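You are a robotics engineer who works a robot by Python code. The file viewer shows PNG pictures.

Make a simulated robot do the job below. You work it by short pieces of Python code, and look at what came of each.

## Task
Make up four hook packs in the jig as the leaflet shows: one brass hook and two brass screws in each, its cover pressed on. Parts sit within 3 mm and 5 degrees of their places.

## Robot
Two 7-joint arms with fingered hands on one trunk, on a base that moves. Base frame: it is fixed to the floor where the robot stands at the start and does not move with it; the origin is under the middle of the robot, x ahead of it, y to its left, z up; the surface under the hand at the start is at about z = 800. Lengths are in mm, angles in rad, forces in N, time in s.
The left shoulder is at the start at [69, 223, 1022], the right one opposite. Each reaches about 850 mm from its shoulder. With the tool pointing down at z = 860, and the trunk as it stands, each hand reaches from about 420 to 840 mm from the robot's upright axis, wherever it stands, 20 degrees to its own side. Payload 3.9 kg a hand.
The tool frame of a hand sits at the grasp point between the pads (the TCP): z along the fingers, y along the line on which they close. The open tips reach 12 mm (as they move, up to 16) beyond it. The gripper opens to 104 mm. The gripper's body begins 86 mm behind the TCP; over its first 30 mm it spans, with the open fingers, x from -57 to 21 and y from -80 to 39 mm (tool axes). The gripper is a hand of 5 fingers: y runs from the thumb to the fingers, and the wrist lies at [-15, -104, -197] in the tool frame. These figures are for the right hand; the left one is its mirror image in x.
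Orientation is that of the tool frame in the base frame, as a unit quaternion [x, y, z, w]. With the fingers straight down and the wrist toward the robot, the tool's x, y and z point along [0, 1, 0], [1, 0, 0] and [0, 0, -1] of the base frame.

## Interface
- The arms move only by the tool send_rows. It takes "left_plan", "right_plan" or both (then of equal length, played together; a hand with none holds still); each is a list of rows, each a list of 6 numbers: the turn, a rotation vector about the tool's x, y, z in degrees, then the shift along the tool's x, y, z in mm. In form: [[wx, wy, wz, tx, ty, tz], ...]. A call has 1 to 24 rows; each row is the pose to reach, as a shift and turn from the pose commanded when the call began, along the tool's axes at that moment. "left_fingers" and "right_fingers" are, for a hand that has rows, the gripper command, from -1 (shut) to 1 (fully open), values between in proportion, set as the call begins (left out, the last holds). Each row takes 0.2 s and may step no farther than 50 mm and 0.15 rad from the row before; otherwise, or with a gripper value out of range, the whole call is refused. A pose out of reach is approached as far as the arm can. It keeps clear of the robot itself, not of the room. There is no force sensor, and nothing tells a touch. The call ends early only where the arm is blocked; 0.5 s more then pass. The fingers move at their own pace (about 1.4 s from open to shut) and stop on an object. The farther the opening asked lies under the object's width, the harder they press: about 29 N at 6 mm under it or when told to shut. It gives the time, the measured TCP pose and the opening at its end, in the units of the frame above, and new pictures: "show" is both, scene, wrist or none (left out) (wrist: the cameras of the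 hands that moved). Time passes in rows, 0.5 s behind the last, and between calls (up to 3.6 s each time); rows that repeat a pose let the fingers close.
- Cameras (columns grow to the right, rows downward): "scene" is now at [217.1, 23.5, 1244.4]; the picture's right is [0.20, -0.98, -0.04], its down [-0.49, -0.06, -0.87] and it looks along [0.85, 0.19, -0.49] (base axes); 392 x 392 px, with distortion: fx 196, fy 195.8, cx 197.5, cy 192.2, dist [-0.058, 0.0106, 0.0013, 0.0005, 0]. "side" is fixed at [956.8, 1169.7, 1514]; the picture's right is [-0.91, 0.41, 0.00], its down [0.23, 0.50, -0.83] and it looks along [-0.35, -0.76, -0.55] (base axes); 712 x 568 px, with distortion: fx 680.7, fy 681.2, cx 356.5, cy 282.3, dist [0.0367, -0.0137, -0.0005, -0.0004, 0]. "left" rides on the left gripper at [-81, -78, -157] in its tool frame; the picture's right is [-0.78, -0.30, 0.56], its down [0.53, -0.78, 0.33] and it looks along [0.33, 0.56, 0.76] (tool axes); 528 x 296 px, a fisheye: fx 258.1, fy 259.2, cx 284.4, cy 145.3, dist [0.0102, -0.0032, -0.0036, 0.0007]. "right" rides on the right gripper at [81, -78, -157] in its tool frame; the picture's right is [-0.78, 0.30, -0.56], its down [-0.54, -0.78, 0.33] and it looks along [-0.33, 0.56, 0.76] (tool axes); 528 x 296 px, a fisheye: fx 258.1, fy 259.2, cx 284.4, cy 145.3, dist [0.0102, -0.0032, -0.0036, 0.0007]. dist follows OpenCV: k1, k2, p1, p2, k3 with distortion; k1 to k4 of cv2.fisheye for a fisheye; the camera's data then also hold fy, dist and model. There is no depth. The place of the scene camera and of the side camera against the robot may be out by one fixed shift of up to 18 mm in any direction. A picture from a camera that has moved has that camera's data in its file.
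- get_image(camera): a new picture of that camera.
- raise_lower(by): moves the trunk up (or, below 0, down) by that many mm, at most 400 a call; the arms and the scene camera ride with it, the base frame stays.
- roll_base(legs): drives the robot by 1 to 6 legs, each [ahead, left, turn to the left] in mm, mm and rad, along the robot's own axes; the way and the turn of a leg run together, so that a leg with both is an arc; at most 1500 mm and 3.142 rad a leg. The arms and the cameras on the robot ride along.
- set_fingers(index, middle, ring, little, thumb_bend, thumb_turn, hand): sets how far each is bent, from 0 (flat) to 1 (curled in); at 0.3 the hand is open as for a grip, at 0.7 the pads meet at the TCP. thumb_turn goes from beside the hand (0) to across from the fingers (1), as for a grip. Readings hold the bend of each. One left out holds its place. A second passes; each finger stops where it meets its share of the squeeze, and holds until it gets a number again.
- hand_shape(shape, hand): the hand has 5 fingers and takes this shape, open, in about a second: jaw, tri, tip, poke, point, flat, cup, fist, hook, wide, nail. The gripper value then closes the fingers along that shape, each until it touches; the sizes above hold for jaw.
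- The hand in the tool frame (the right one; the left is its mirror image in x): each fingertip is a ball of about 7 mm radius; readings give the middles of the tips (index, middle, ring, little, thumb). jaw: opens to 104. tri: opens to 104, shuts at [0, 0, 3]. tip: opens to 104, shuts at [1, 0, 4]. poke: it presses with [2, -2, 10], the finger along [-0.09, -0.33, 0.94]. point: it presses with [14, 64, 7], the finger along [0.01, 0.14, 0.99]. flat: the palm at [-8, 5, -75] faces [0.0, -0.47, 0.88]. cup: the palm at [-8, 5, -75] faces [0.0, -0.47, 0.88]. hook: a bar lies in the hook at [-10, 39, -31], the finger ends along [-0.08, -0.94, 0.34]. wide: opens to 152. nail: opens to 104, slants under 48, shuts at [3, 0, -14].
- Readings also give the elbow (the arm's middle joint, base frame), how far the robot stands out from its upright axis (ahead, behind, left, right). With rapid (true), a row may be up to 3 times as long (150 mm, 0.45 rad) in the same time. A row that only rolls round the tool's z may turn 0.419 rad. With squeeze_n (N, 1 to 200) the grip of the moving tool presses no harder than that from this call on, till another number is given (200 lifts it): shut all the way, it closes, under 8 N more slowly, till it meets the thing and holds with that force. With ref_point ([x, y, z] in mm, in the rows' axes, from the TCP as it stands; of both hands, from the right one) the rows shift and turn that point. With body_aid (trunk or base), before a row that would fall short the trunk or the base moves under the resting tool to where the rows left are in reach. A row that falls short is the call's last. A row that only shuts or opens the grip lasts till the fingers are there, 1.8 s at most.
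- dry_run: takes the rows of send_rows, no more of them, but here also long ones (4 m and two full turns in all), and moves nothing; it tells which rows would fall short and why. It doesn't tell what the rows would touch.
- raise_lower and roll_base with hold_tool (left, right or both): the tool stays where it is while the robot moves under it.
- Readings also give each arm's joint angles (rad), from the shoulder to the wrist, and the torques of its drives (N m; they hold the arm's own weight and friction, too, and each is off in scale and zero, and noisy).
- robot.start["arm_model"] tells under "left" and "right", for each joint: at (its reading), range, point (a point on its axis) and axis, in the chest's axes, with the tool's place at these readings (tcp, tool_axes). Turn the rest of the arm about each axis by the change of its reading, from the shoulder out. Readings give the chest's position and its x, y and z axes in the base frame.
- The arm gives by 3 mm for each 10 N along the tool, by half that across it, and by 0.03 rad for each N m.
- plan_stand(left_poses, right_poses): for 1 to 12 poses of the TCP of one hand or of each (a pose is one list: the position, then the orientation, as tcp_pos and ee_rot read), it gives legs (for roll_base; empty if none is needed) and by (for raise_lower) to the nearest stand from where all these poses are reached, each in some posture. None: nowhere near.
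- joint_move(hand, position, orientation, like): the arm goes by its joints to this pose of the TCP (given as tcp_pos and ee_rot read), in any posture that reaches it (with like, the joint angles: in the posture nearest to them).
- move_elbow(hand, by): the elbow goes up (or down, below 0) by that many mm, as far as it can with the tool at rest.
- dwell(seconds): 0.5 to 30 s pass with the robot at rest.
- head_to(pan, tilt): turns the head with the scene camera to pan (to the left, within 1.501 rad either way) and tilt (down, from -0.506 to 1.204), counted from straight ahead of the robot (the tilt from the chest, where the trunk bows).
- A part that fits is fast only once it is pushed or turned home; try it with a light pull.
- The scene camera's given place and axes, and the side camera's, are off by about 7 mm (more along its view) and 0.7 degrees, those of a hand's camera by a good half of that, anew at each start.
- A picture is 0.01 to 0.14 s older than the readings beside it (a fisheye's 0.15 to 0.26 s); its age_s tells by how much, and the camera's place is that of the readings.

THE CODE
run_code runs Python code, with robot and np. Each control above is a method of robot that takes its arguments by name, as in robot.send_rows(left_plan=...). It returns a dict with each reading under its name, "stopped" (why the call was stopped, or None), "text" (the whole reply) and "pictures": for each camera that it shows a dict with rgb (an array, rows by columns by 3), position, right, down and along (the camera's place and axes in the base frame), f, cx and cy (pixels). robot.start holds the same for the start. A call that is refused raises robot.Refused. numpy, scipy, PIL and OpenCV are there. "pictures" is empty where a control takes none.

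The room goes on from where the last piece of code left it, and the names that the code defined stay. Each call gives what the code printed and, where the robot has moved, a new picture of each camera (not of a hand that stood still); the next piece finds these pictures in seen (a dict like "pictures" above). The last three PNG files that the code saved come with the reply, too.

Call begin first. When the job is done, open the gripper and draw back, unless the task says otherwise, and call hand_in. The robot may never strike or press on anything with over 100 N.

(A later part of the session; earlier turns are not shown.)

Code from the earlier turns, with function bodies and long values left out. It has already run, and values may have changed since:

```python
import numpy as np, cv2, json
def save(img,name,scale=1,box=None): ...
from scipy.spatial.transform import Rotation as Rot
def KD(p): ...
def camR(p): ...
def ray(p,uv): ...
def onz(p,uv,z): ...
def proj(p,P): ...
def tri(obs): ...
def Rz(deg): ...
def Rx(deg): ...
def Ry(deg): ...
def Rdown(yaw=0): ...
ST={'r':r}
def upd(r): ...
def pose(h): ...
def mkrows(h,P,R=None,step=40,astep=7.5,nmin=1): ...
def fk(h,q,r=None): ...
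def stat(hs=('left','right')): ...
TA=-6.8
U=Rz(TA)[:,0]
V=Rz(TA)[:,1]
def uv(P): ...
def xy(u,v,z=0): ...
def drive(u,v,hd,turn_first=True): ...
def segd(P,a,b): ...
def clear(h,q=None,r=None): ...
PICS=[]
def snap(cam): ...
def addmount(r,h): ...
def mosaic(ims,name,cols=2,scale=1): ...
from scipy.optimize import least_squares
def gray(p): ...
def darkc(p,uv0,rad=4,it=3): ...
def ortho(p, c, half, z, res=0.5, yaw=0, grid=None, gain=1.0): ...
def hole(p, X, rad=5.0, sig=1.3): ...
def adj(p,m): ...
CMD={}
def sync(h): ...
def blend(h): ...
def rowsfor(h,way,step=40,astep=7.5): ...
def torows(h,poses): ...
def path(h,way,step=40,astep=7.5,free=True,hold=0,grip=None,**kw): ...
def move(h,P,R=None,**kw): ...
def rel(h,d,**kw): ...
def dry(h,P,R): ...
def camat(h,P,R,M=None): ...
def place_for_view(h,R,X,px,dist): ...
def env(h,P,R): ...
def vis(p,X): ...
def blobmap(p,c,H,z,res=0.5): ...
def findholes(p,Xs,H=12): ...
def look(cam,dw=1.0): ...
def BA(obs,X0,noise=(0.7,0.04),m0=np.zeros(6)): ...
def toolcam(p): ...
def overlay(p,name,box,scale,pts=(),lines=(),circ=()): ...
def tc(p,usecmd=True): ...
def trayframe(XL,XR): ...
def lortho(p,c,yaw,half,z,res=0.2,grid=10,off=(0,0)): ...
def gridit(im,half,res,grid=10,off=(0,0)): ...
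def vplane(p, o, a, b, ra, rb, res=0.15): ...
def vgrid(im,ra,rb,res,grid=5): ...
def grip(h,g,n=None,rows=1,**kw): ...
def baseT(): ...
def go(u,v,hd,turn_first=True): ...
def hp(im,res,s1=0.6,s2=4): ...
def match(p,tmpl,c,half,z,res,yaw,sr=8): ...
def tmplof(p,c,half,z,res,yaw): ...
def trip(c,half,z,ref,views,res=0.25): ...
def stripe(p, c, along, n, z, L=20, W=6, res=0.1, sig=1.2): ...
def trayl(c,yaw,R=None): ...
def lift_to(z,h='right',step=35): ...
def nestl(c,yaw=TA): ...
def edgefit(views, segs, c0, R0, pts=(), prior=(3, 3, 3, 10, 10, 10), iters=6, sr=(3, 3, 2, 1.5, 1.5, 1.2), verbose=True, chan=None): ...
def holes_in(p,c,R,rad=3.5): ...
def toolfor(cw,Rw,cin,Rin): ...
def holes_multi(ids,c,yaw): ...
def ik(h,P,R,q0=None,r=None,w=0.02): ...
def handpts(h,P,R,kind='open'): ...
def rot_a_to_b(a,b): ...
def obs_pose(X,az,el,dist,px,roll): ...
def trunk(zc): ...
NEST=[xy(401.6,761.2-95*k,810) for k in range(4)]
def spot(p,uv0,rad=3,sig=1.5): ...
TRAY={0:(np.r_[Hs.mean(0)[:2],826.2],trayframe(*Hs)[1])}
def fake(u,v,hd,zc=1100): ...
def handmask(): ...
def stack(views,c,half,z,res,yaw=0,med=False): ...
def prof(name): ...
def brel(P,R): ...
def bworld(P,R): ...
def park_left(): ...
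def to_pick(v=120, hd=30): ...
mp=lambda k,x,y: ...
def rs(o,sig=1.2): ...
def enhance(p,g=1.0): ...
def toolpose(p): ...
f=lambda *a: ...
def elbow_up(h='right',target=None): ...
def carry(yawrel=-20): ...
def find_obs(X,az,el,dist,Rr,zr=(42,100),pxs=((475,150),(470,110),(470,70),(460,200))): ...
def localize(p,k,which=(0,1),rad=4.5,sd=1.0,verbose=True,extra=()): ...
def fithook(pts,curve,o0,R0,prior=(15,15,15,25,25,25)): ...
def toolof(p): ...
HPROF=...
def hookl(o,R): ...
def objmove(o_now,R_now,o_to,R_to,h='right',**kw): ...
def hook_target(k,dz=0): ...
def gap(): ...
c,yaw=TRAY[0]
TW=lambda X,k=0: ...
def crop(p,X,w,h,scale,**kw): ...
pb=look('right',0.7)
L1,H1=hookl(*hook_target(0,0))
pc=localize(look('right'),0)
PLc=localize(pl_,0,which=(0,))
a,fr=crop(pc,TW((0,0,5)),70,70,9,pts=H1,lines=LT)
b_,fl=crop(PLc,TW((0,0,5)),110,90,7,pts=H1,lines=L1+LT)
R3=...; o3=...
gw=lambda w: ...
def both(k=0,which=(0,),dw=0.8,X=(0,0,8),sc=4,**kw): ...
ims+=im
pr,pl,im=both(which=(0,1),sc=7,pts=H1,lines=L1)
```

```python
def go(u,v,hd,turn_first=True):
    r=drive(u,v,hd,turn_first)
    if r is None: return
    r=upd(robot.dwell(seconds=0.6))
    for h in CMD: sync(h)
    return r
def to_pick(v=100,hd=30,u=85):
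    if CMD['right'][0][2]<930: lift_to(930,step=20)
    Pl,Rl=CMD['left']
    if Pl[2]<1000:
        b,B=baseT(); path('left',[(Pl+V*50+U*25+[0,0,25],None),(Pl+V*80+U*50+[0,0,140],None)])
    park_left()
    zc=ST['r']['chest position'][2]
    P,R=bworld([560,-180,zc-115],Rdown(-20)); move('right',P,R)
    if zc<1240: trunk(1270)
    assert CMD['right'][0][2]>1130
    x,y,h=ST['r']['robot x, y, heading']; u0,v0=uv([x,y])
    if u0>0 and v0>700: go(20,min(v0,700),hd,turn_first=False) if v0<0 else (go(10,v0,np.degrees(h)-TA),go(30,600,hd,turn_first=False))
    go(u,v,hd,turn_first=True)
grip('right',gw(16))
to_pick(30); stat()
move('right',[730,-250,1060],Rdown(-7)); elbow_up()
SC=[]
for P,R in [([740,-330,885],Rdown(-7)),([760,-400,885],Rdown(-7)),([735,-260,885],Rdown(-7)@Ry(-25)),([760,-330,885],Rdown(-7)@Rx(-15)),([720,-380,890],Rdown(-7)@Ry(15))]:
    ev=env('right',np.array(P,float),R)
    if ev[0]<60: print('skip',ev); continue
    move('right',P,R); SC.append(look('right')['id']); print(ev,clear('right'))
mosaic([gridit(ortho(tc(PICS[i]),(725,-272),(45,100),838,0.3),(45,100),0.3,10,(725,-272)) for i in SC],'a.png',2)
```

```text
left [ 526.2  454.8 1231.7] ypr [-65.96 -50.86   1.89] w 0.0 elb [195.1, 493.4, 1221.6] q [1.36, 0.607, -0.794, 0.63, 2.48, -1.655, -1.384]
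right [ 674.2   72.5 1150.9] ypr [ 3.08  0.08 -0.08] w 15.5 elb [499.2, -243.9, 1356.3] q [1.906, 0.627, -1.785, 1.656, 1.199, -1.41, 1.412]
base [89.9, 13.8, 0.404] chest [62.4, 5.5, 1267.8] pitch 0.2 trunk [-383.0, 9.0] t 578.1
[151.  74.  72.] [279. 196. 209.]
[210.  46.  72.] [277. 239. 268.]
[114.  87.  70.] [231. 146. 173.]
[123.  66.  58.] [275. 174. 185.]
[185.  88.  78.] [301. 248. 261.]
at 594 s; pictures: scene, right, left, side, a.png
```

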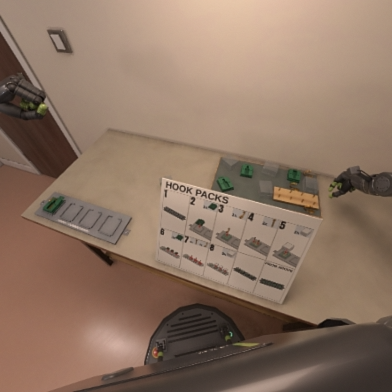

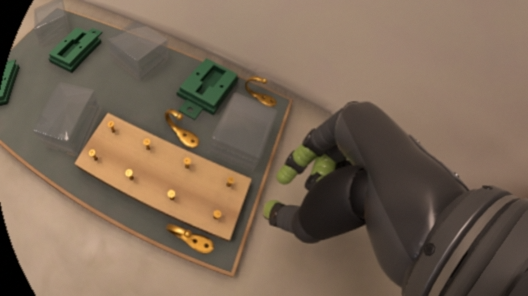

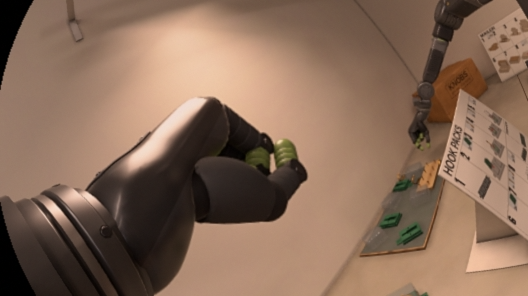

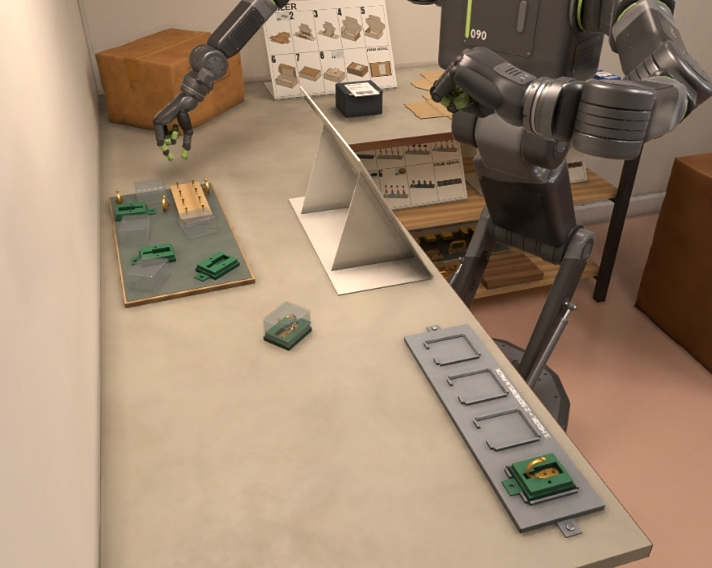

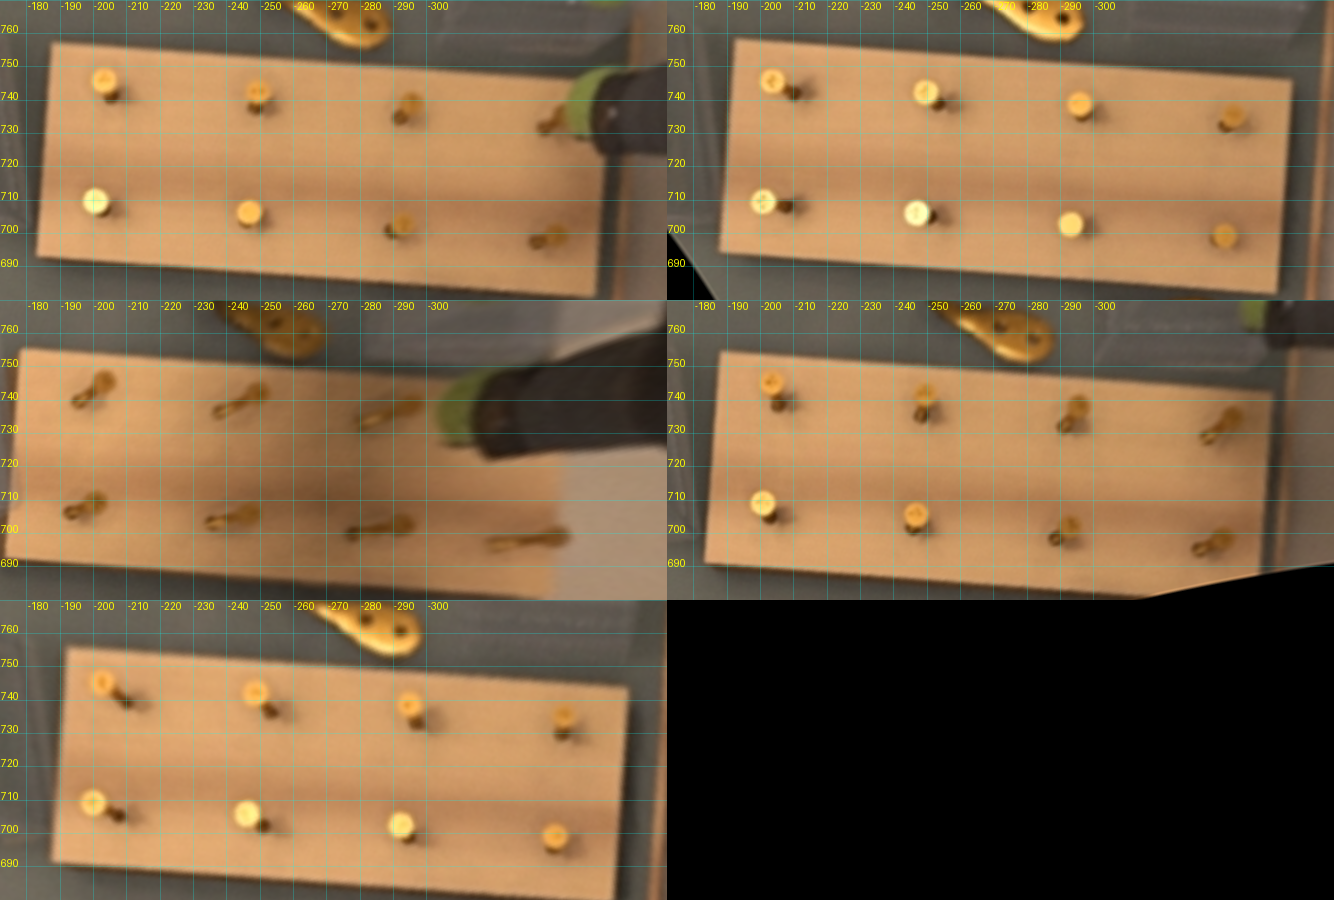

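```python
SCP=[tc(PICS[i]) for i in SC]
def mo(k,x,y):
    P=np.array([770-(y%300)*0.3,-172-(x%667)*0.3,838]); return (SCP[k],proj(SCP[k],P)[0])
print('corner',tri([mo(0,52,43),mo(1,735,39),mo(2,21,348),mo(3,720,351),mo(4,67,647)]))
print('corner',tri([mo(0,37,257),mo(1,720,252),mo(3,705,562),mo(4,52,861)]))
print('base',tri([mo(1,786,207),mo(2,70,514),mo(3,770,517),mo(4,119,816)]))
print('head',tri([mo(0,95,201),mo(1,763,202),mo(2,94,503),mo(3,763,503),mo(4,93,803)]))
print('head',tri([mo(0,104,81),mo(1,772,81),mo(2,104,382),mo(3,771,383),mo(4,102,683)]))
print('head',tri([mo(0,556,236),mo(1,1225,236),mo(3,1222,539),mo(4,555,837)]))
print('head',tri([mo(1,1233,117),mo(3,1231,418),mo(4,564,717)]))
p=SCP[2]; overlay(enhance(p),'a.png',(150,140,280,260),7);
```

```text
corner (array([ 762.71, -184.57,  824.27]), [array([-0. ,  0.2]), array([-0.4, -0.1]), array([-0.1,  0.1]), array([ 0. , -0.3]), array([0.4, 0.1])])
corner (array([ 694.61, -179.74,  824.18]), [array([ 0.1, -0. ]), array([-0.5, -0. ]), array([-0.1, -0.2]), array([0.4, 0.2])])
base (array([ 709.02, -200.76,  823.91]), [array([-0.4, -0. ]), array([ 0.1, -0.2]), array([-0. ,  0.1]), array([0.3, 0.1])])
head (array([ 709.31, -200.44,  837.84]), [array([-0.3,  0.4]), array([-0.3, -0.1]), array([ 0.2, -0.1]), array([-0.3, -0.4]), array([0.6, 0.1])])
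head (array([ 745.39, -203.15,  838.04]), [array([-0.2,  0.3]), array([-0.5,  0.1]), array([-0., -0.]), array([ 0.1, -0.3]), array([ 0.5, -0.1])])
head (array([ 699.03, -339.03,  837.29]), [array([-0.2,  0.3]), array([-0.6,  0. ]), array([ 0.2, -0.6]), array([0.5, 0.2])])
head (array([ 734.93, -341.5 ,  837.66]), [array([-0.4, -0.1]), array([ 0.1, -0.1]), array([0.3, 0.2])])
at 594 s; pictures: a.png
```

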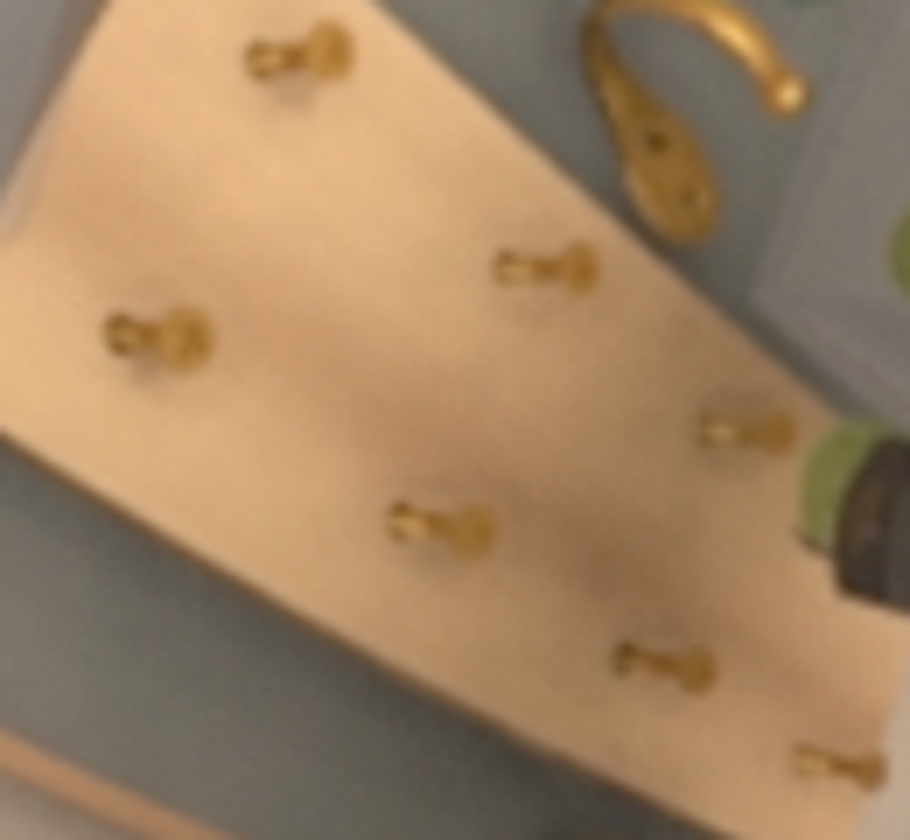

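```python
SCR={(r_,j):np.array([[709.3,745.4][r_]-3.5*j,[-200.45,-203.15][r_]-46.15*j,838.]) for r_ in (0,1) for j in range(4)}
S0=SCR[1,0]; Rg=Rdown(-5)
grip('right',gw(15))
path('right',[(S0+[0,-20,50],Rg),(S0+[0,0,16],None)],step=20); print(clear('right'))
def circ(c,r,R=np.eye(3),n=16): a=np.linspace(0,2*np.pi,n+1); return np.array(c)+np.c_[r*np.cos(a),r*np.sin(a),0*a]@R.T
def screwl(head,ax=(0,0,1),L=14): 
    ax=np.array(ax,float); return [circ(head,3.8),[head,head-ax*L]]
pa=tc(look('right')); a,fa=crop(pa,S0,60,60,10,lines=screwl(S0))
rel('right',[0,0,-16.7],step=5)
pb=tc(look('right')); b_,fb=crop(pb,S0,60,60,10,lines=screwl(S0)); mosaic([a,b_],'a.png',2)
print(toolof(pb)[0]-S0,ST['r']['right_fingertips'],clear('right'))
```

```text
[228. 141. 176.]
[ 0.02  0.19 -0.79] [[0.9, 15.1, 4.2], [-8.7, -4.4, -46.2], [-25.1, -7.0, -56.8], [-36.6, -7.3, -62.3], [0.1, -14.9, 2.3]] [220. 134. 176.]
at 601 s; pictures: scene, right, side, a.png
```

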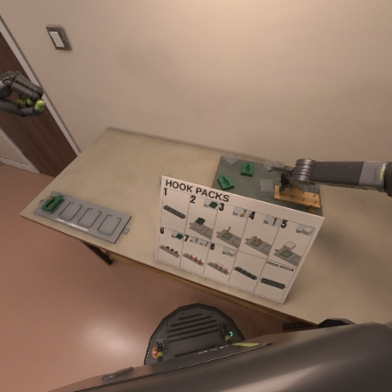

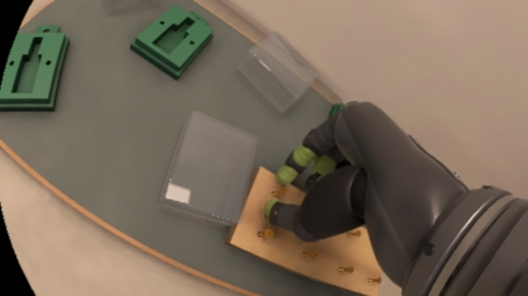

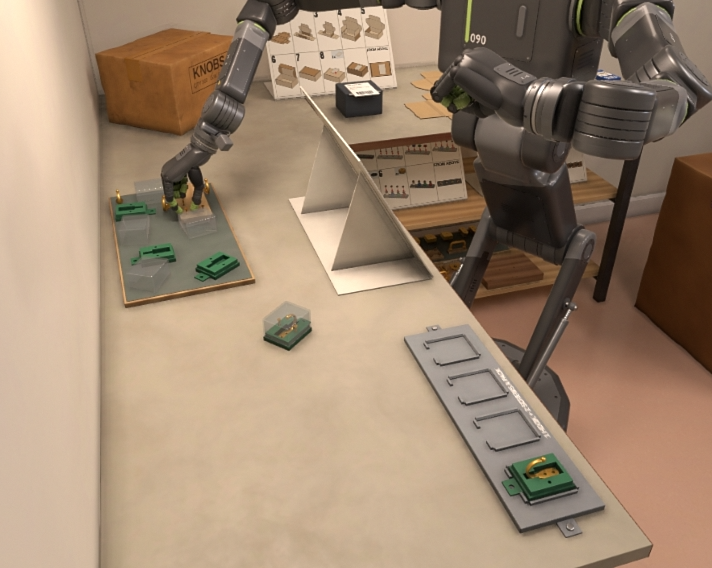

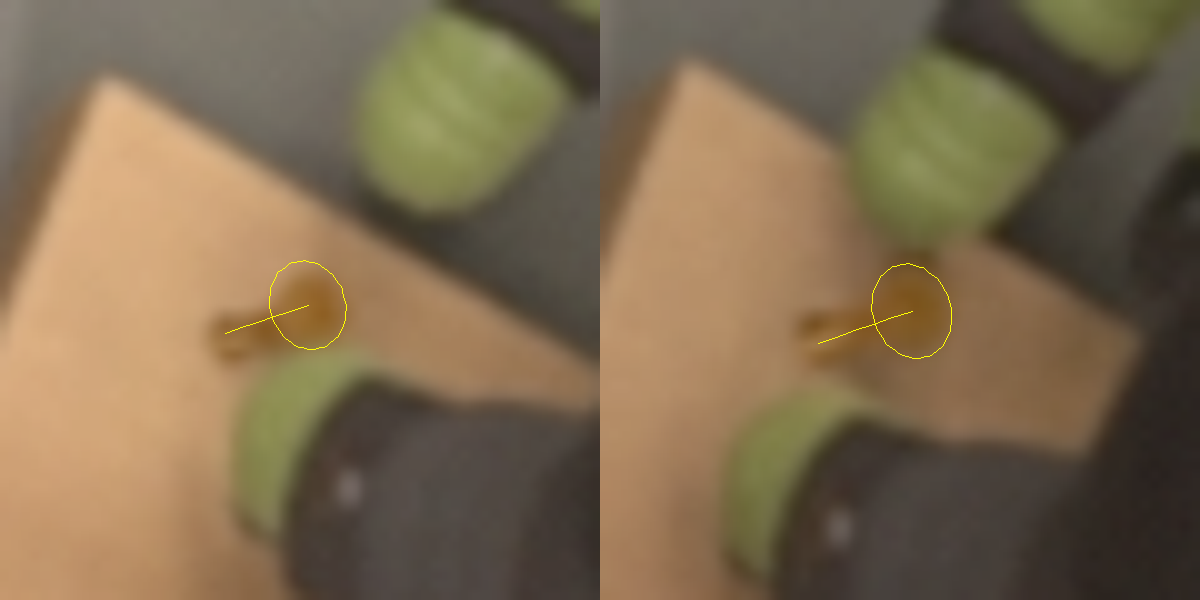

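```python
r=grip('right',-1,n=3); print(r['t'],r['right_gripper_width'],r['right_fingertips'])
ims=[]
def tview(p,sc=9,**kw): return overlay(enhance(toolcam(p)),None,(255,168,305,218),sc,**kw)
q=look('right'); ims.append(tview(q)); print(ST['r']['right_gripper_width'],ST['r']['right_fingertips'])
rel('right',[0,0,4],step=2)
for dw in (0.6,5,10):
    q=look('right',dw); ims.append(tview(q)); print(ST['r']['t'],ST['r']['right_gripper_width'],ST['r']['right_fingertips'])
mosaic(ims,'a.png',2)
save(snap('side')['rgb'],'b.png',12,(160,180,220,230))
```

```text
601.7 0.0 [[1.4, 8.1, 4.0], [-9.4, -3.6, -49.7], [-25.4, -7.6, -57.4], [-36.4, -8.2, -63.6], [-0.8, -6.2, 3.1]]
0.0 [[1.8, 8.0, 4.9], [-9.5, -4.5, -52.1], [-24.9, -6.2, -60.1], [-37.0, -7.3, -65.8], [0.3, -5.9, 3.6]]
604.0 0.0 [[1.8, 8.0, 4.9], [-9.5, -4.5, -52.1], [-24.9, -6.2, -60.1], [-37.0, -7.3, -65.8], [0.3, -5.9, 3.6]]
609.0 0.0 [[1.8, 8.0, 4.9], [-8.5, -3.5, -52.4], [-24.8, -6.5, -61.0], [-35.8, -6.9, -67.4], [0.8, -6.1, 3.7]]
619.0 0.0 [[1.8, 8.0, 4.9], [-8.5, -3.5, -52.4], [-24.8, -6.5, -61.0], [-35.8, -6.9, -67.4], [-0.1, -5.0, 2.8]]
at 619 s; pictures: scene, right, side, a.png, b.png
```

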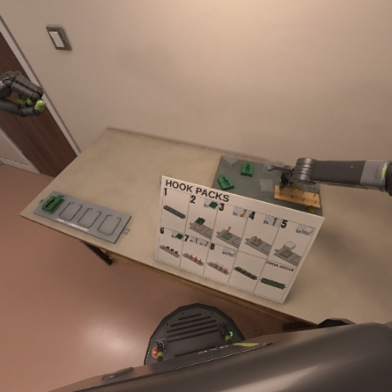

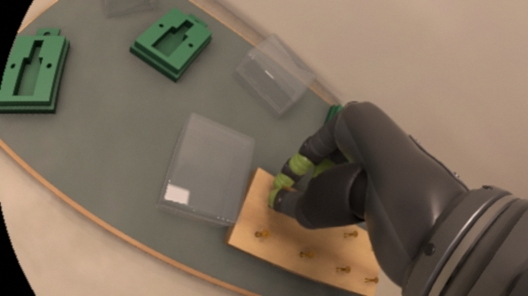

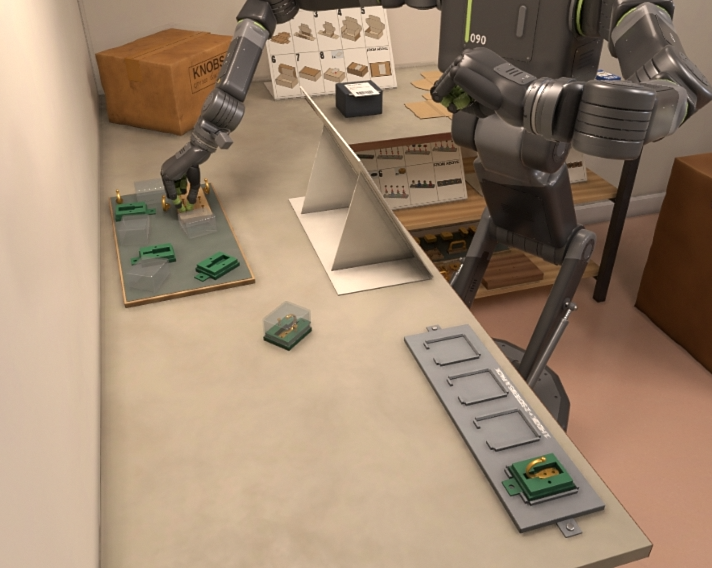

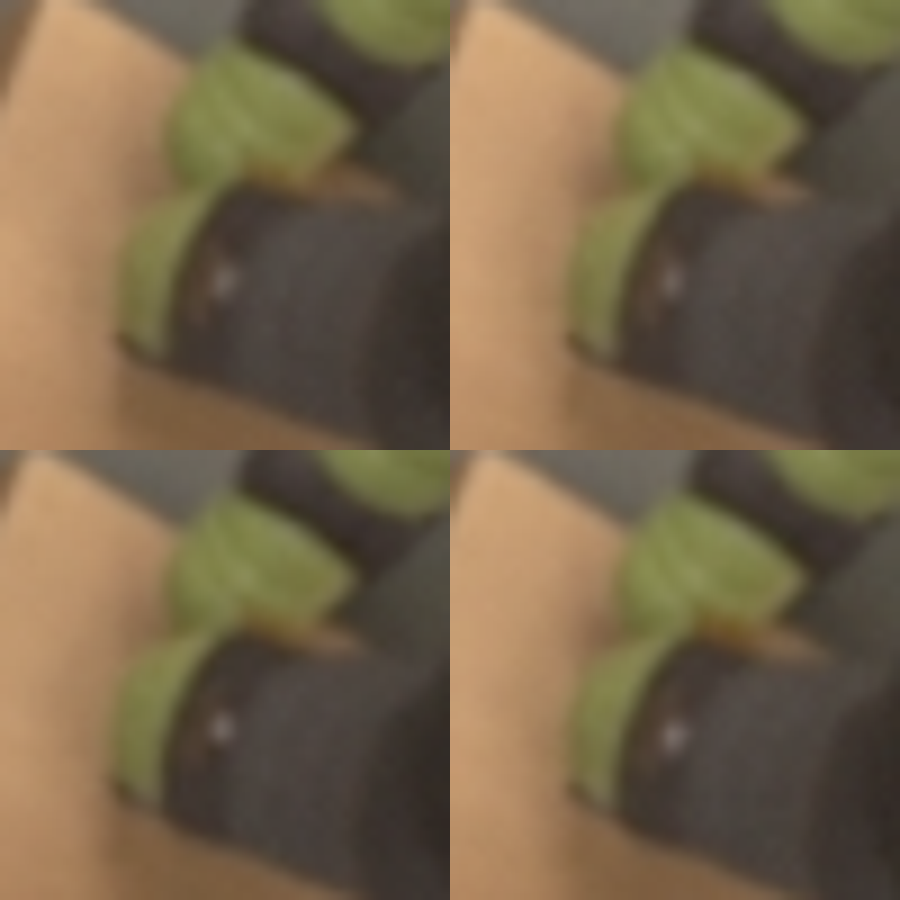

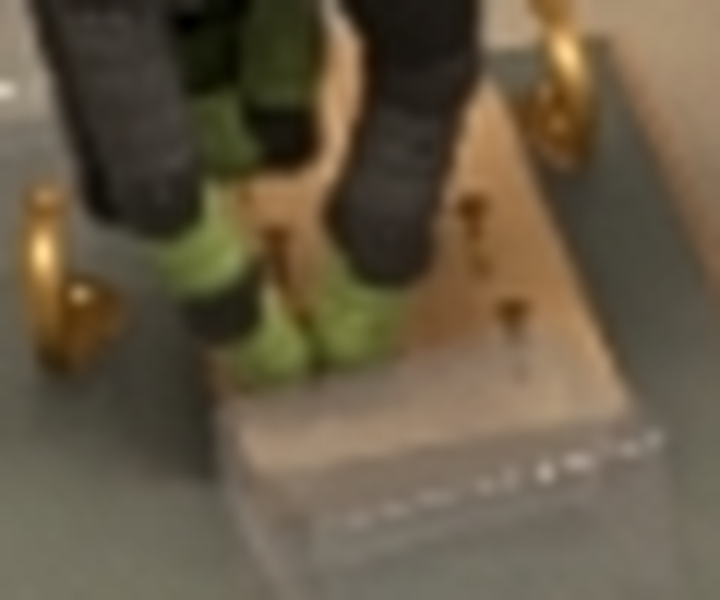

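```python
rel('right',[0,0,14],step=3.5); rel('right',[0,0,14],step=7)
q=look('right',0.6); a=overlay(enhance(toolcam(q)),None,(240,165,305,230),9)
sv=snap('side'); b_=crop(sv,CMD['right'][0]-[0,0,15],50,50,11.7)[0]; mosaic([a,b_],'a.png',2)
print(ST['r']['right_fingertips'])
```

```text
[[1.8, 8.0, 4.9], [-8.5, -3.5, -52.4], [-24.8, -6.5, -61.0], [-35.8, -6.9, -67.4], [-0.1, -5.0, 2.8]]
at 622 s; pictures: scene, right, side, a.png
```

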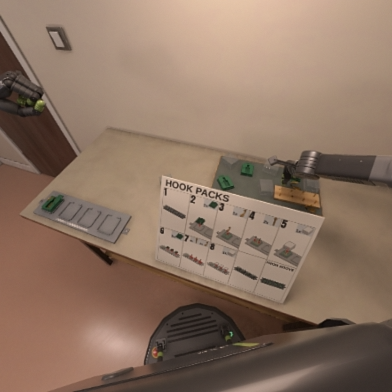

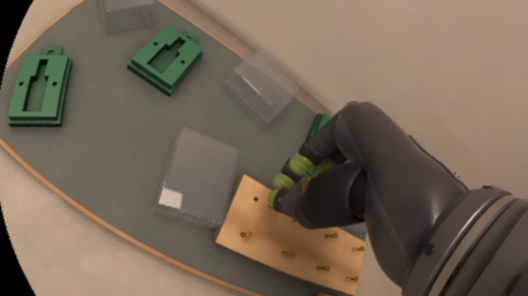

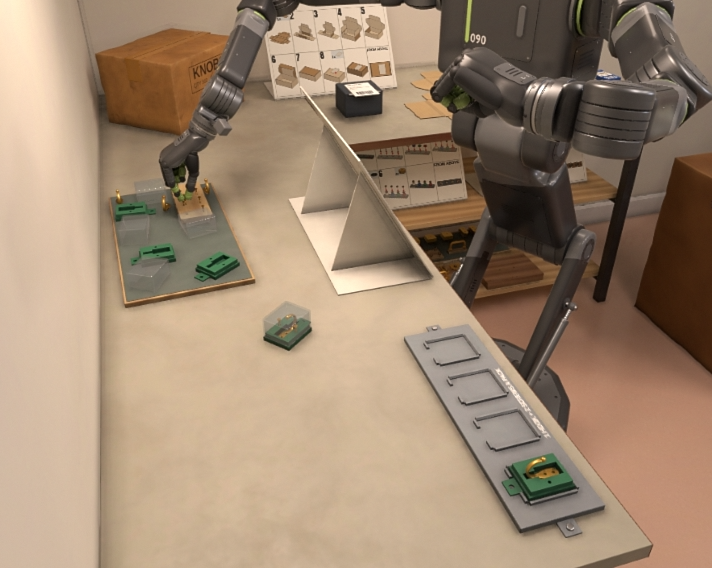

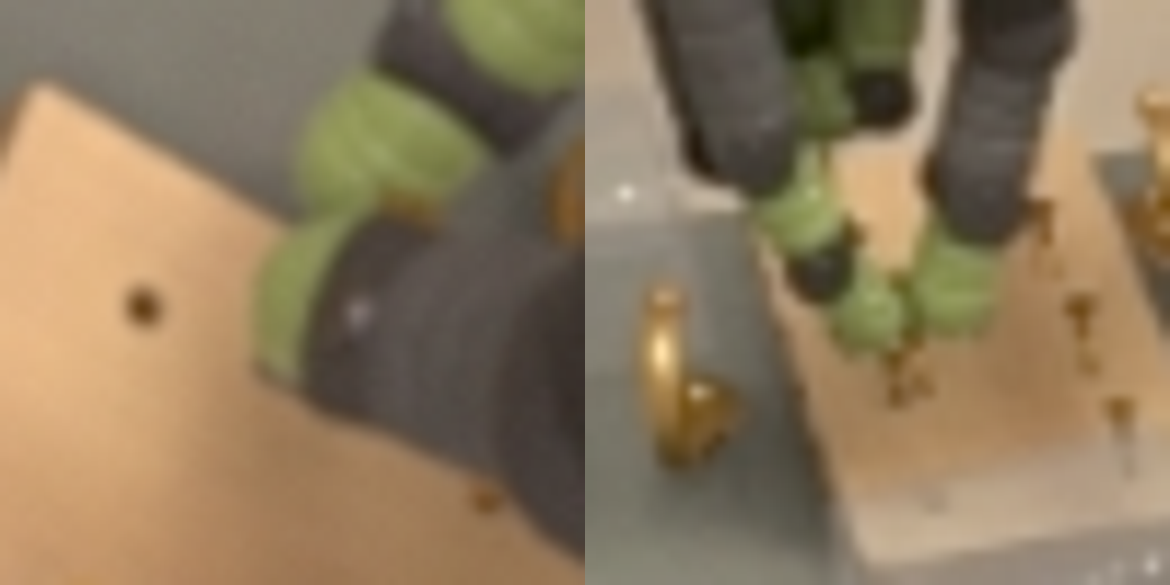

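```python
def to_jig(k,yawrel=-20):
    carry(yawrel)
    nv=uv(NEST[k])[1]
    go(20,min(nv,600),30); go(-50,nv+60,0,turn_first=True)
    move('right',*bworld([500,-200,1150],Rdown(-5)),step=30)
    trunk(1100)
to_jig(0); stat()
Hh=trayl(*TRAY[0])[1]
path('right',[(Hh[1]+[0,-10,110],Rdown(TA)),(Hh[1]+[0,0,36],None)],step=25)
def find_obs(X,az,el,dist,Rr,zr=(26,45,100),pxs=((475,150),(470,110),(470,70),(460,200),(490,110)),rolls=range(0,360,5),maxang=75,Xr=None):
    Xr=X if Xr is None else Xr
    Ws=[handpts('right',Xr*[1,1,0]+[0,0,810+z],Rr) for z in zr]; Wr=np.vstack([w[0] for w in Ws]); rr=np.hstack([w[1] for w in Ws]); c=[]
    for px in pxs:
        for roll in rolls:
            P,R=obs_pose(X,az,el,dist,px,roll)
            if np.degrees(np.linalg.norm(Rot.from_matrix(R@CMD['left'][1].T).as_rotvec()))>maxang: continue
            W,rw=handpts('left',P,R,'fist')
            dz=(W[:,2]-rw).min()-808; dd=(np.linalg.norm(W[:,None]-Wr[None],axis=2)-rw[:,None]-rr[None]).min()
            c.append((min(dz,dd),P,R,px,roll))
    c.sort(key=lambda a:-a[0])
    for a in c[:8]:
        q,e=ik('left',a[1],a[2])
        if e<0.02 and q[3]>0.4: return a+(q,)
for az,el,dist in [(40,27,150),(55,27,150),(75,25,140),(110,25,150),(125,25,150),(125,20,160),(140,20,170)]:
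    b=find_obs(TW((0,0,5)),az,el,dist,Rdown(TA)); print(az,el,None if b is None else (round(b[0]),b[3:],uv(b[1])))
```

```text
left [ 642.2  979.3 1070.2] ypr [-96.18 -50.9    2.31] w 0.0 elb [403.4, 1147.4, 983.4] q [1.239, 0.461, -0.03, 0.934, 1.911, -1.798, -1.079]
right [517.3 562.5 991. ] ypr [-11.93   0.11   0.23] w 0.0 elb [258.1, 332.7, 1071.5] q [1.543, 0.845, -1.068, 2.046, 1.047, -1.717, 1.11]
base [45.5, 821.4, -0.12] chest [49.1, 819.9, 1097.3] pitch 6.6 trunk [-214.0, 177.0] t 639.2
40 27 None
55 27 None
75 25 (33, ((490, 110), 290, array([ 0.9 , -0.06, -0.29,  0.97,  1.61, -1.21, -1.52])), array([537.87, 720.83]))
110 25 (45, ((490, 110), 335, array([ 0.48, -0.04, -0.15,  1.69,  1.07, -0.87, -1.1 ])), array([531.83, 809.78]))
125 25 (49, ((490, 110), 0, array([ 0.31, -0.24, -0.02,  1.91,  0.72, -0.86, -1.03])), array([514.71, 842.26]))
125 20 (53, ((470, 70), 15, array([ 0.29, -0.18, -0.06,  1.96,  0.71, -0.87, -1.12])), array([507.03, 853.29]))
140 20 (48, ((470, 110), 45, array([ 0.1 , -0.3 , -0.06,  2.11,  0.55, -0.73, -0.97])), array([472.91, 871.25]))
at 641 s; pictures: scene, right, left, side
```

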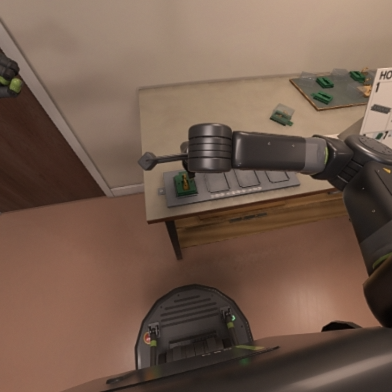

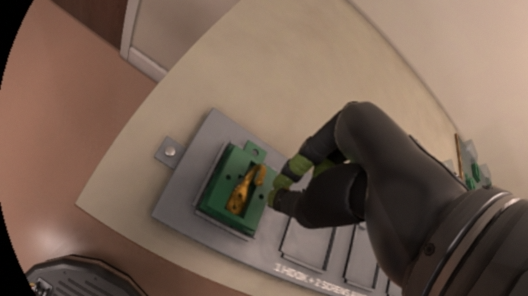

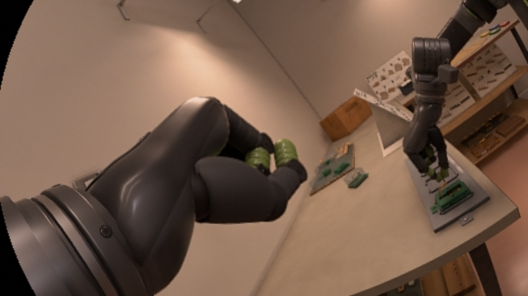

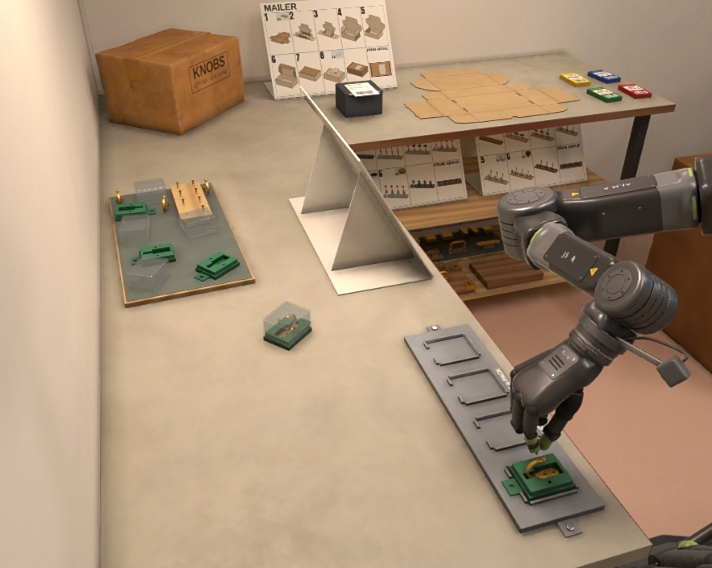

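```python
_tg=np.array([xy(u_,v_,800) for u_ in (304,330,360,400,450) for v_ in np.arange(300,895,15)])
def tclear(h='left'):
    pts,_=fk(h,ST['r'][h+'_joint angles']); return round(min(segd(_tg,pts[1],pts[3]),segd(_tg,pts[3],pts[5])))
def OB(k,az,el=25,dist=145,px=(485,120),X=(0,0,5)):
    roll=np.interp(az,[60,75,110,125],[278,292,335,360]); return obs_pose(TW(X,k),az,el,dist,px,roll)
OBS={'az':None}
def observe(k,az,**kw):
    P,R=OB(k,az,**kw)
    if OBS['az'] is None: way=[(P+V*90+U*20+[0,0,120],R),(P+V*35+[0,0,30],R),(P,R)]
    else: way=[OB(k,a,**kw) for a in np.linspace(OBS['az'],az,max(2,int(abs(az-OBS['az'])/12)+2))[1:]]
    Wr,rr=handpts('right',*CMD['right'])
    for Pw,Rw in way:
        W,rw=handpts('left',Pw,Rw,'fist'); dd=(np.linalg.norm(W[:,None]-Wr[None],axis=2)-rw[:,None]-rr[None]).min(); dz=(W[:,2]-rw).min()-808
        assert dd>12 and dz>15,(dd,dz)
    path('left',way); OBS['az']=az
    if tclear()<75: print('forearm near table',tclear())
    return look('left',0.8)
pA=localize(observe(0,74),0); print(tclear(),gap())
pB=localize(observe(0,118),0); print(tclear(),gap(),ST['r']['left_elbow'])
Xv=Hh[1]+[0,0,16]
a,fa=crop(pA,Xv,70,90,8,pts=Hh); b_,fb=crop(pB,Xv,70,90,8,pts=Hh); mosaic([a,b_],'a.png',2)
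```

```text
loc left 2 [-1.93 -0.26  0.5 ] [-0.22  0.25  0.28 -0.35]
130 36.031727700074754
loc left 2 [-2.03  0.81  1.02] [-0.26  0.06  0.33 -0.11]
150 60.328080739385754 [248.5, 1088.6, 800.1]
at 649 s; pictures: scene, left, side, a.png
```

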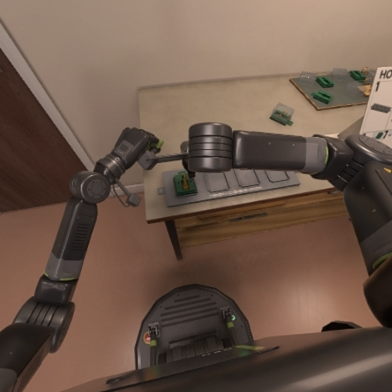

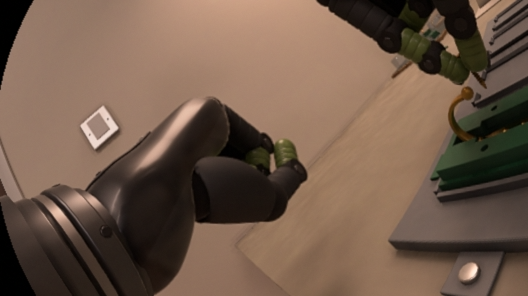

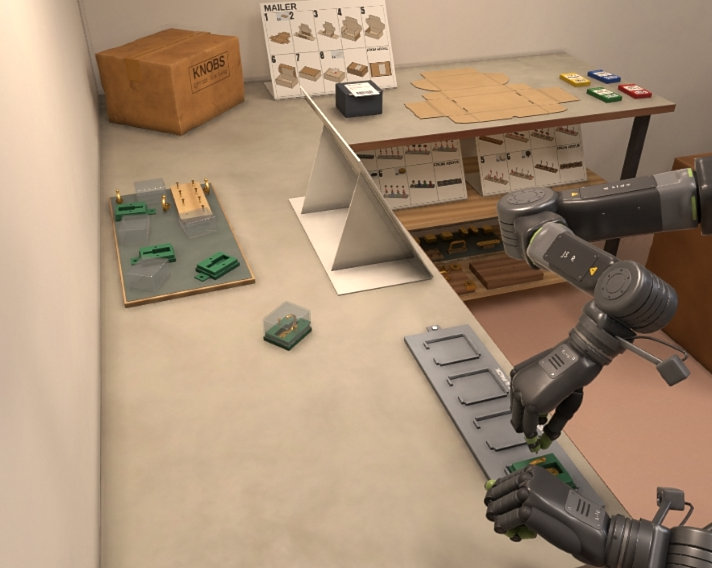

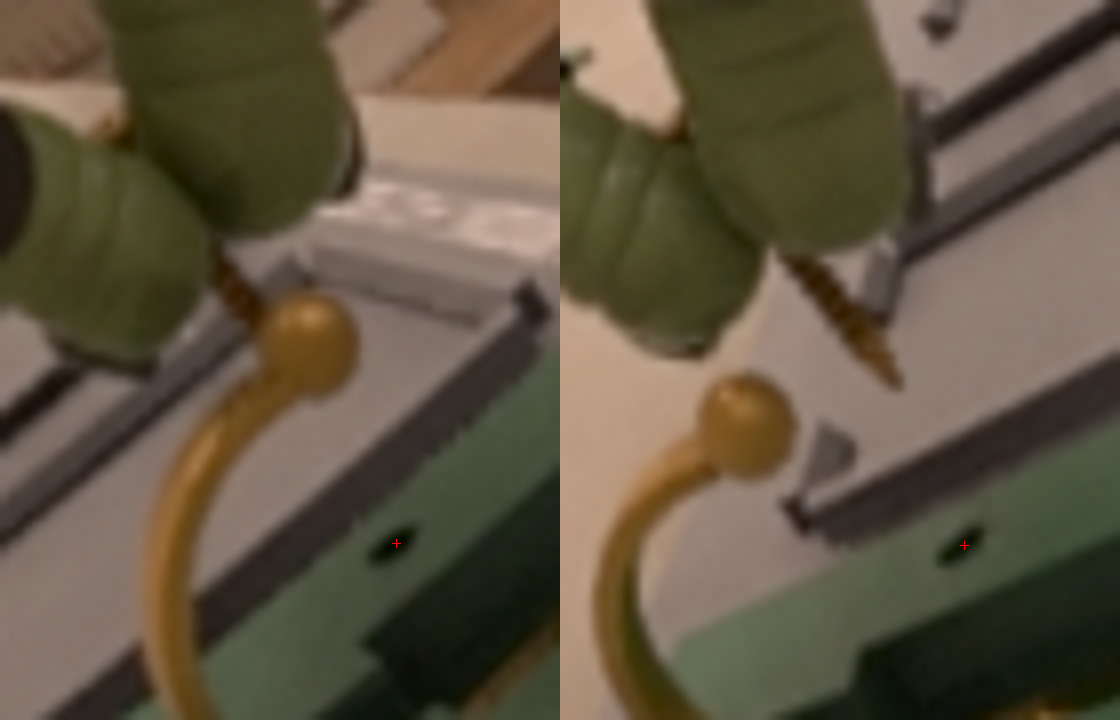

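```python
def axisfit(views,tip0,ax0=(0,0,1)):
    # views: list of (cam, tip_uv or None, [shank uv...])
    def get(x): return tip0+x[:3],np.array([x[3],x[4],1])/np.linalg.norm([x[3],x[4],1])
    def f(x):
        t,a=get(x); e=[]
        for p,tp,sh in views:
            A,B=proj(p,[t,t+a*14]); d=(B-A)/np.linalg.norm(B-A); n=np.array([-d[1],d[0]])
            if tp is not None: e+=[(A-tp)@n/0.2,(A-tp)@d/0.5]
            e+=[(q-A)@n/0.2 for q in sh]
        return np.r_[e,x[:3]/20,x[3:]/0.5]
    so=least_squares(f,np.zeros(5)); t,a=get(so.x); sd=np.sqrt(np.diag(np.linalg.inv(so.jac.T@so.jac)))
    print('axisfit res',np.round(so.fun[:-5],1),'sd',sd[:3],np.degrees(sd[3:])); return t,a
def report(t,a,k,j):
    c,yaw=TRAY[k]; Hk=trayl(c,yaw)[1][j]; print('tip-hole (u,v,z)',Rz(yaw).T@(t-Hk),'tilt deg (u,v)',np.degrees((Rz(yaw).T@a)[:2]))
pA=localize(PICS[pA['id']],0,sd=3); pB=localize(PICS[pB['id']],0,sd=3)
t,a=axisfit([(pA,None,[fa(224,268),fa(252,312),fa(115,125)]),(pB,fb(901-560,388),[fb(800-560,262),fb(835-560,303),fb(868-560,345)])],Hh[1]+[0,0,12])
report(t,a,0,1); P,R=CMD['right']; print('tip in tool',R.T@(t-P),'head',R.T@(t+a*25-P))
A,fa=crop(pA,Xv,70,90,8,pts=[t],lines=[[t,t+a*25],circ(t+a*25,3.8)]); B,fb=crop(pB,Xv,70,90,8,pts=[t],lines=[[t,t+a*25],circ(t+a*25,3.8)]); mosaic([A,B],'a.png',2)
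```

```text
loc left 2 [-2.09 -0.63  0.29] [-0.19  0.28  0.23 -0.37]
loc left 2 [-2.35  1.58  1.44] [-0.24 -0.04  0.29  0.03]
axisfit res [ 1.3 -1.  -0.3  0.4  0.  -0.5  0.6  0.3] sd [0.1  0.29 0.32] [0.51 1.47]
tip-hole (u,v,z) [-1.46 -2.97 11.9 ] tilt deg (u,v) [3.27 2.3 ]
tip in tool [-2.21 -1.72 23.46] head [-1.28 -0.33 -1.48]
at 649 s; pictures: a.png
```

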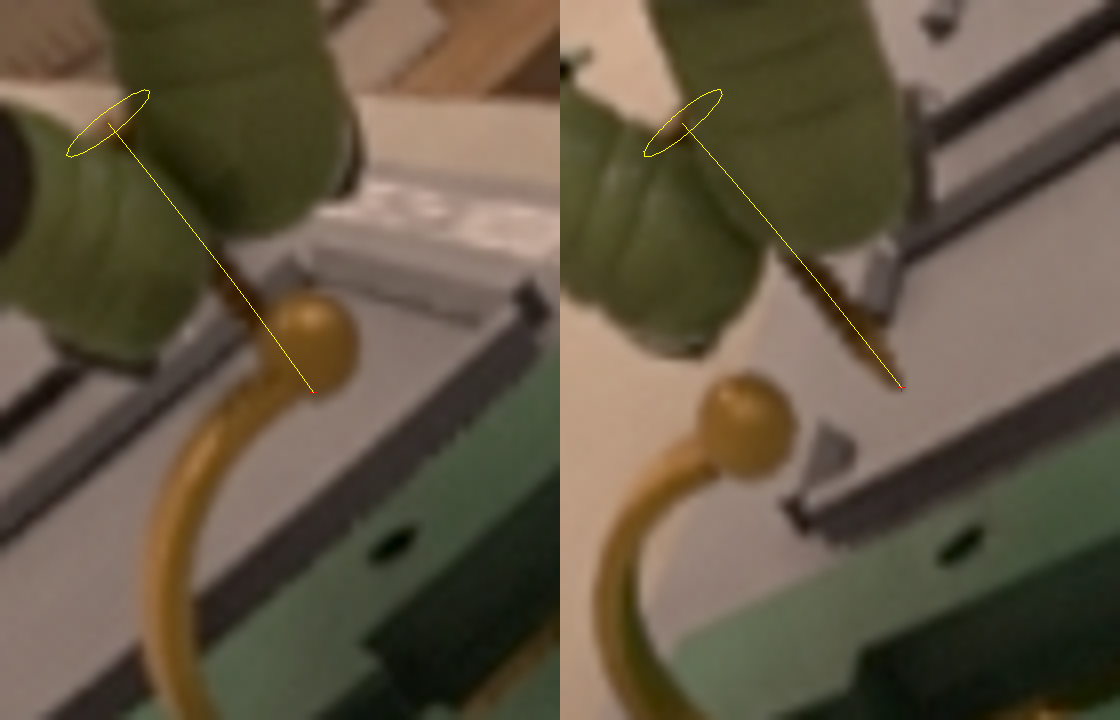

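```python
def loc1(p,k,j,sd=2.5):
    p=tc(PICS[p['id']]); Hh=trayl(*TRAY[k])[1]; ob=[]
    for jj in (0,1):
        q,cst=spot(p,proj(p,Hh[jj]+OFF)[0],3.5)
        if cst>0.3: ob.append((Hh[jj],q,0.05 if jj==j else 0.6))
    def f(x):
        q=dict(p); q['position']=p['position']+x
        return np.r_[np.ravel([(proj(q,X)[0]-u_)/s_ for X,u_,s_ in ob]),(x+OFF)/1.0]
    so=least_squares(f,np.zeros(3)); q=dict(p); q['position']=p['position']+so.x; q['loc']=so.x
    print('loc',len(ob),so.x,np.round(so.fun[:-3],1)); return q
OFF=np.array([2.1,-0.3,-0.7])
def screwmove(t,a,k,j,dz,fix=1.0):
    Hk=trayl(*TRAY[k])[1][j]; w=np.cross(a,[0,0,1.]); D=Rot.from_rotvec(w*fix).as_matrix()
    P,R=CMD['right']; Pn=Hk+[0,0,dz]+D@(P-t)
    return Pn,D@R
Pn,Rn=screwmove(t,a,0,1,3.0)
path('right',[(Pn+[0,0,5],Rn),(Pn,None)],step=4,free=False)
pB=loc1(look('left',0.8),0,1); pA=loc1(observe(0,74),0,1)
def twoview(k,j,dz,sc=12):
    Hk=trayl(*TRAY[k])[1][j]; Xv=Hk+[0,0,8]; ln=[[Hk+[0,0,dz],Hk+[0,0,dz+25]]]
    A,fa=crop(pA,Xv,50,56,sc,pts=[Hk+[0,0,dz]]); B,fb_=crop(pB,Xv,50,56,sc,pts=[Hk+[0,0,dz]]); mosaic([A,B],'a.png',2)
    return fa,(lambda x,y:fb_(x-50*sc,y))
fa,fb=twoview(0,1,3)
```

```text
loc 2 [-2.14  0.59  0.9 ] [-1.2  0.4  0.1 -0. ]
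loc 2 [-1.64 -0.28  0.53] [-1.5  0.5  0.1 -0. ]
at 654 s; pictures: scene, right, left, side, a.png
```

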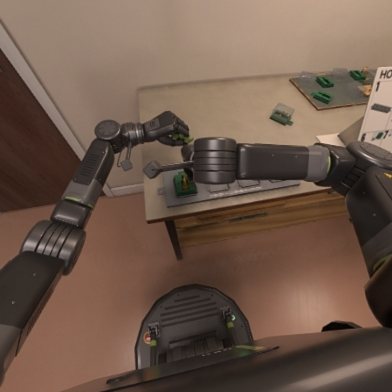

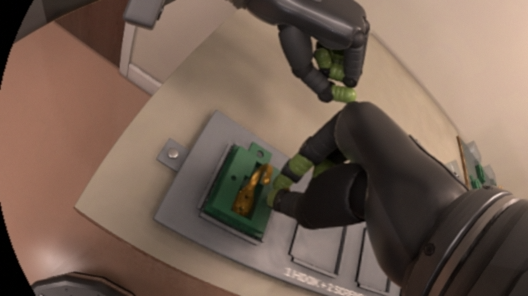

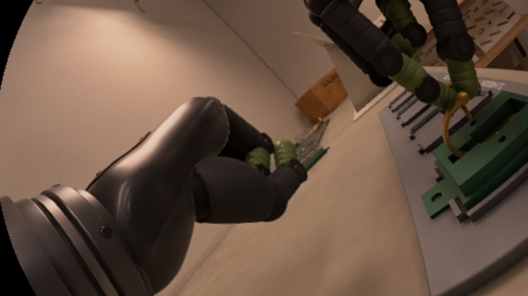

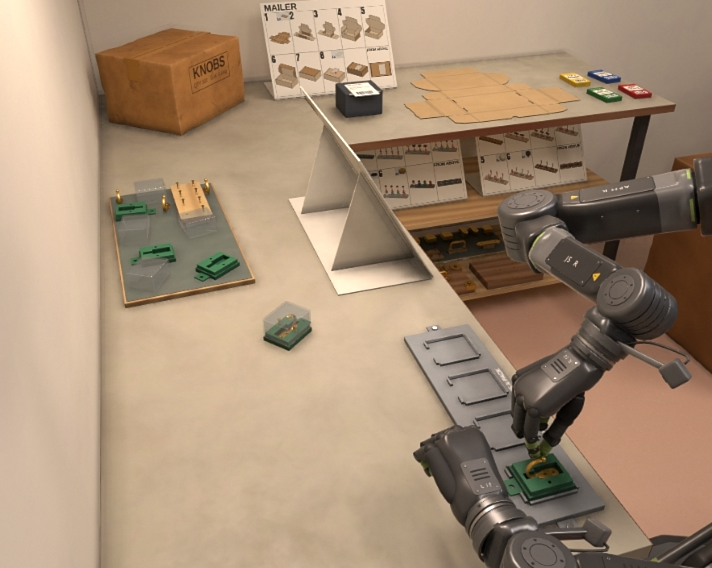

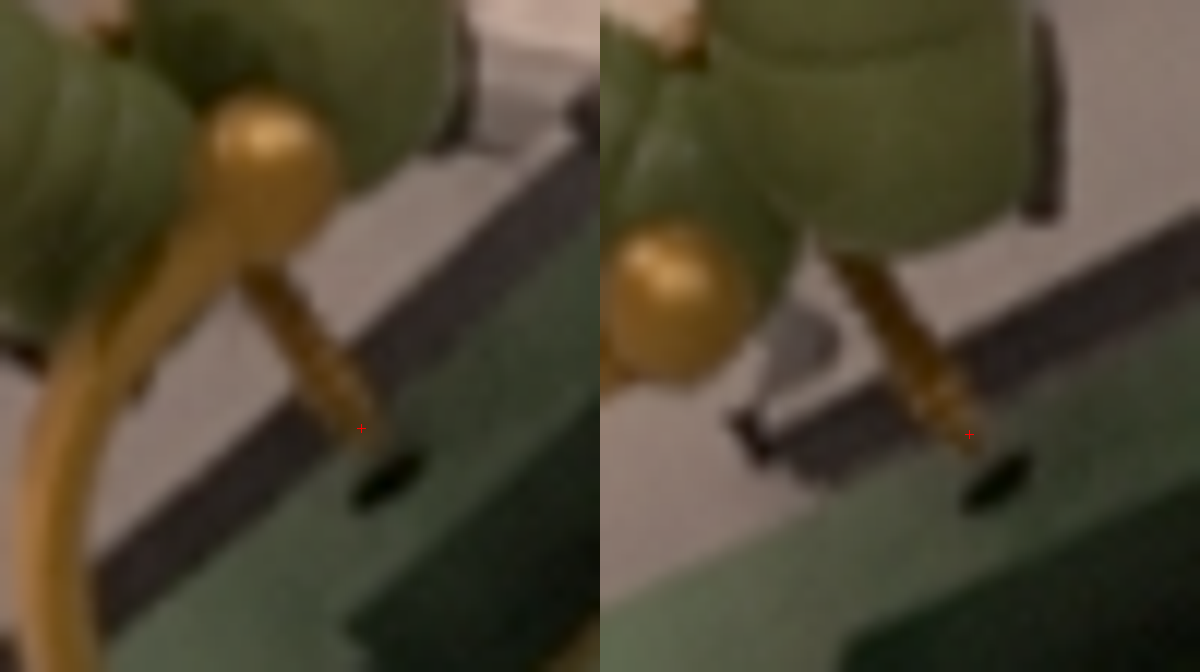

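```python
t,a=axisfit([(pA,fa(380,455),[fa(262,285),fa(300,342),fa(340,400)]),(pB,fb(985,459),[fb(860,265),fb(895,325),fb(935,390)])],Hh[1]+[0,0,2]); report(t,a,0,1)
d=Hh[1]-t; d[2]=0
if np.linalg.norm(d)<1.2:
    rel('right',d*0.7+[0,0,-1]); rel('right',[0,0,-7],step=1.5)
    pA=loc1(look('left',0.8),0,1); save(crop(pA,Hh[1]+[0,0,8],60,66,10,pts=[Hh[1]],lines=[[Hh[1],Hh[1]+[0,0,19]]])[0],'a.png')
```

```text
axisfit res [-0.3  0.3  0.3 -0.3 -0.3 -0.9 -0.3  0.8 -0.5 -1.1] sd [0.08 0.22 0.24] [0.65 1.92]
tip-hole (u,v,z) [-0.02  0.29  1.52] tilt deg (u,v) [ 1.39 -4.25]
loc 2 [ 0.32 -0.33  0.35] [ 3.1 -4.9 -0.4  0.6]
at 657 s; pictures: scene, right, side, a.png
```

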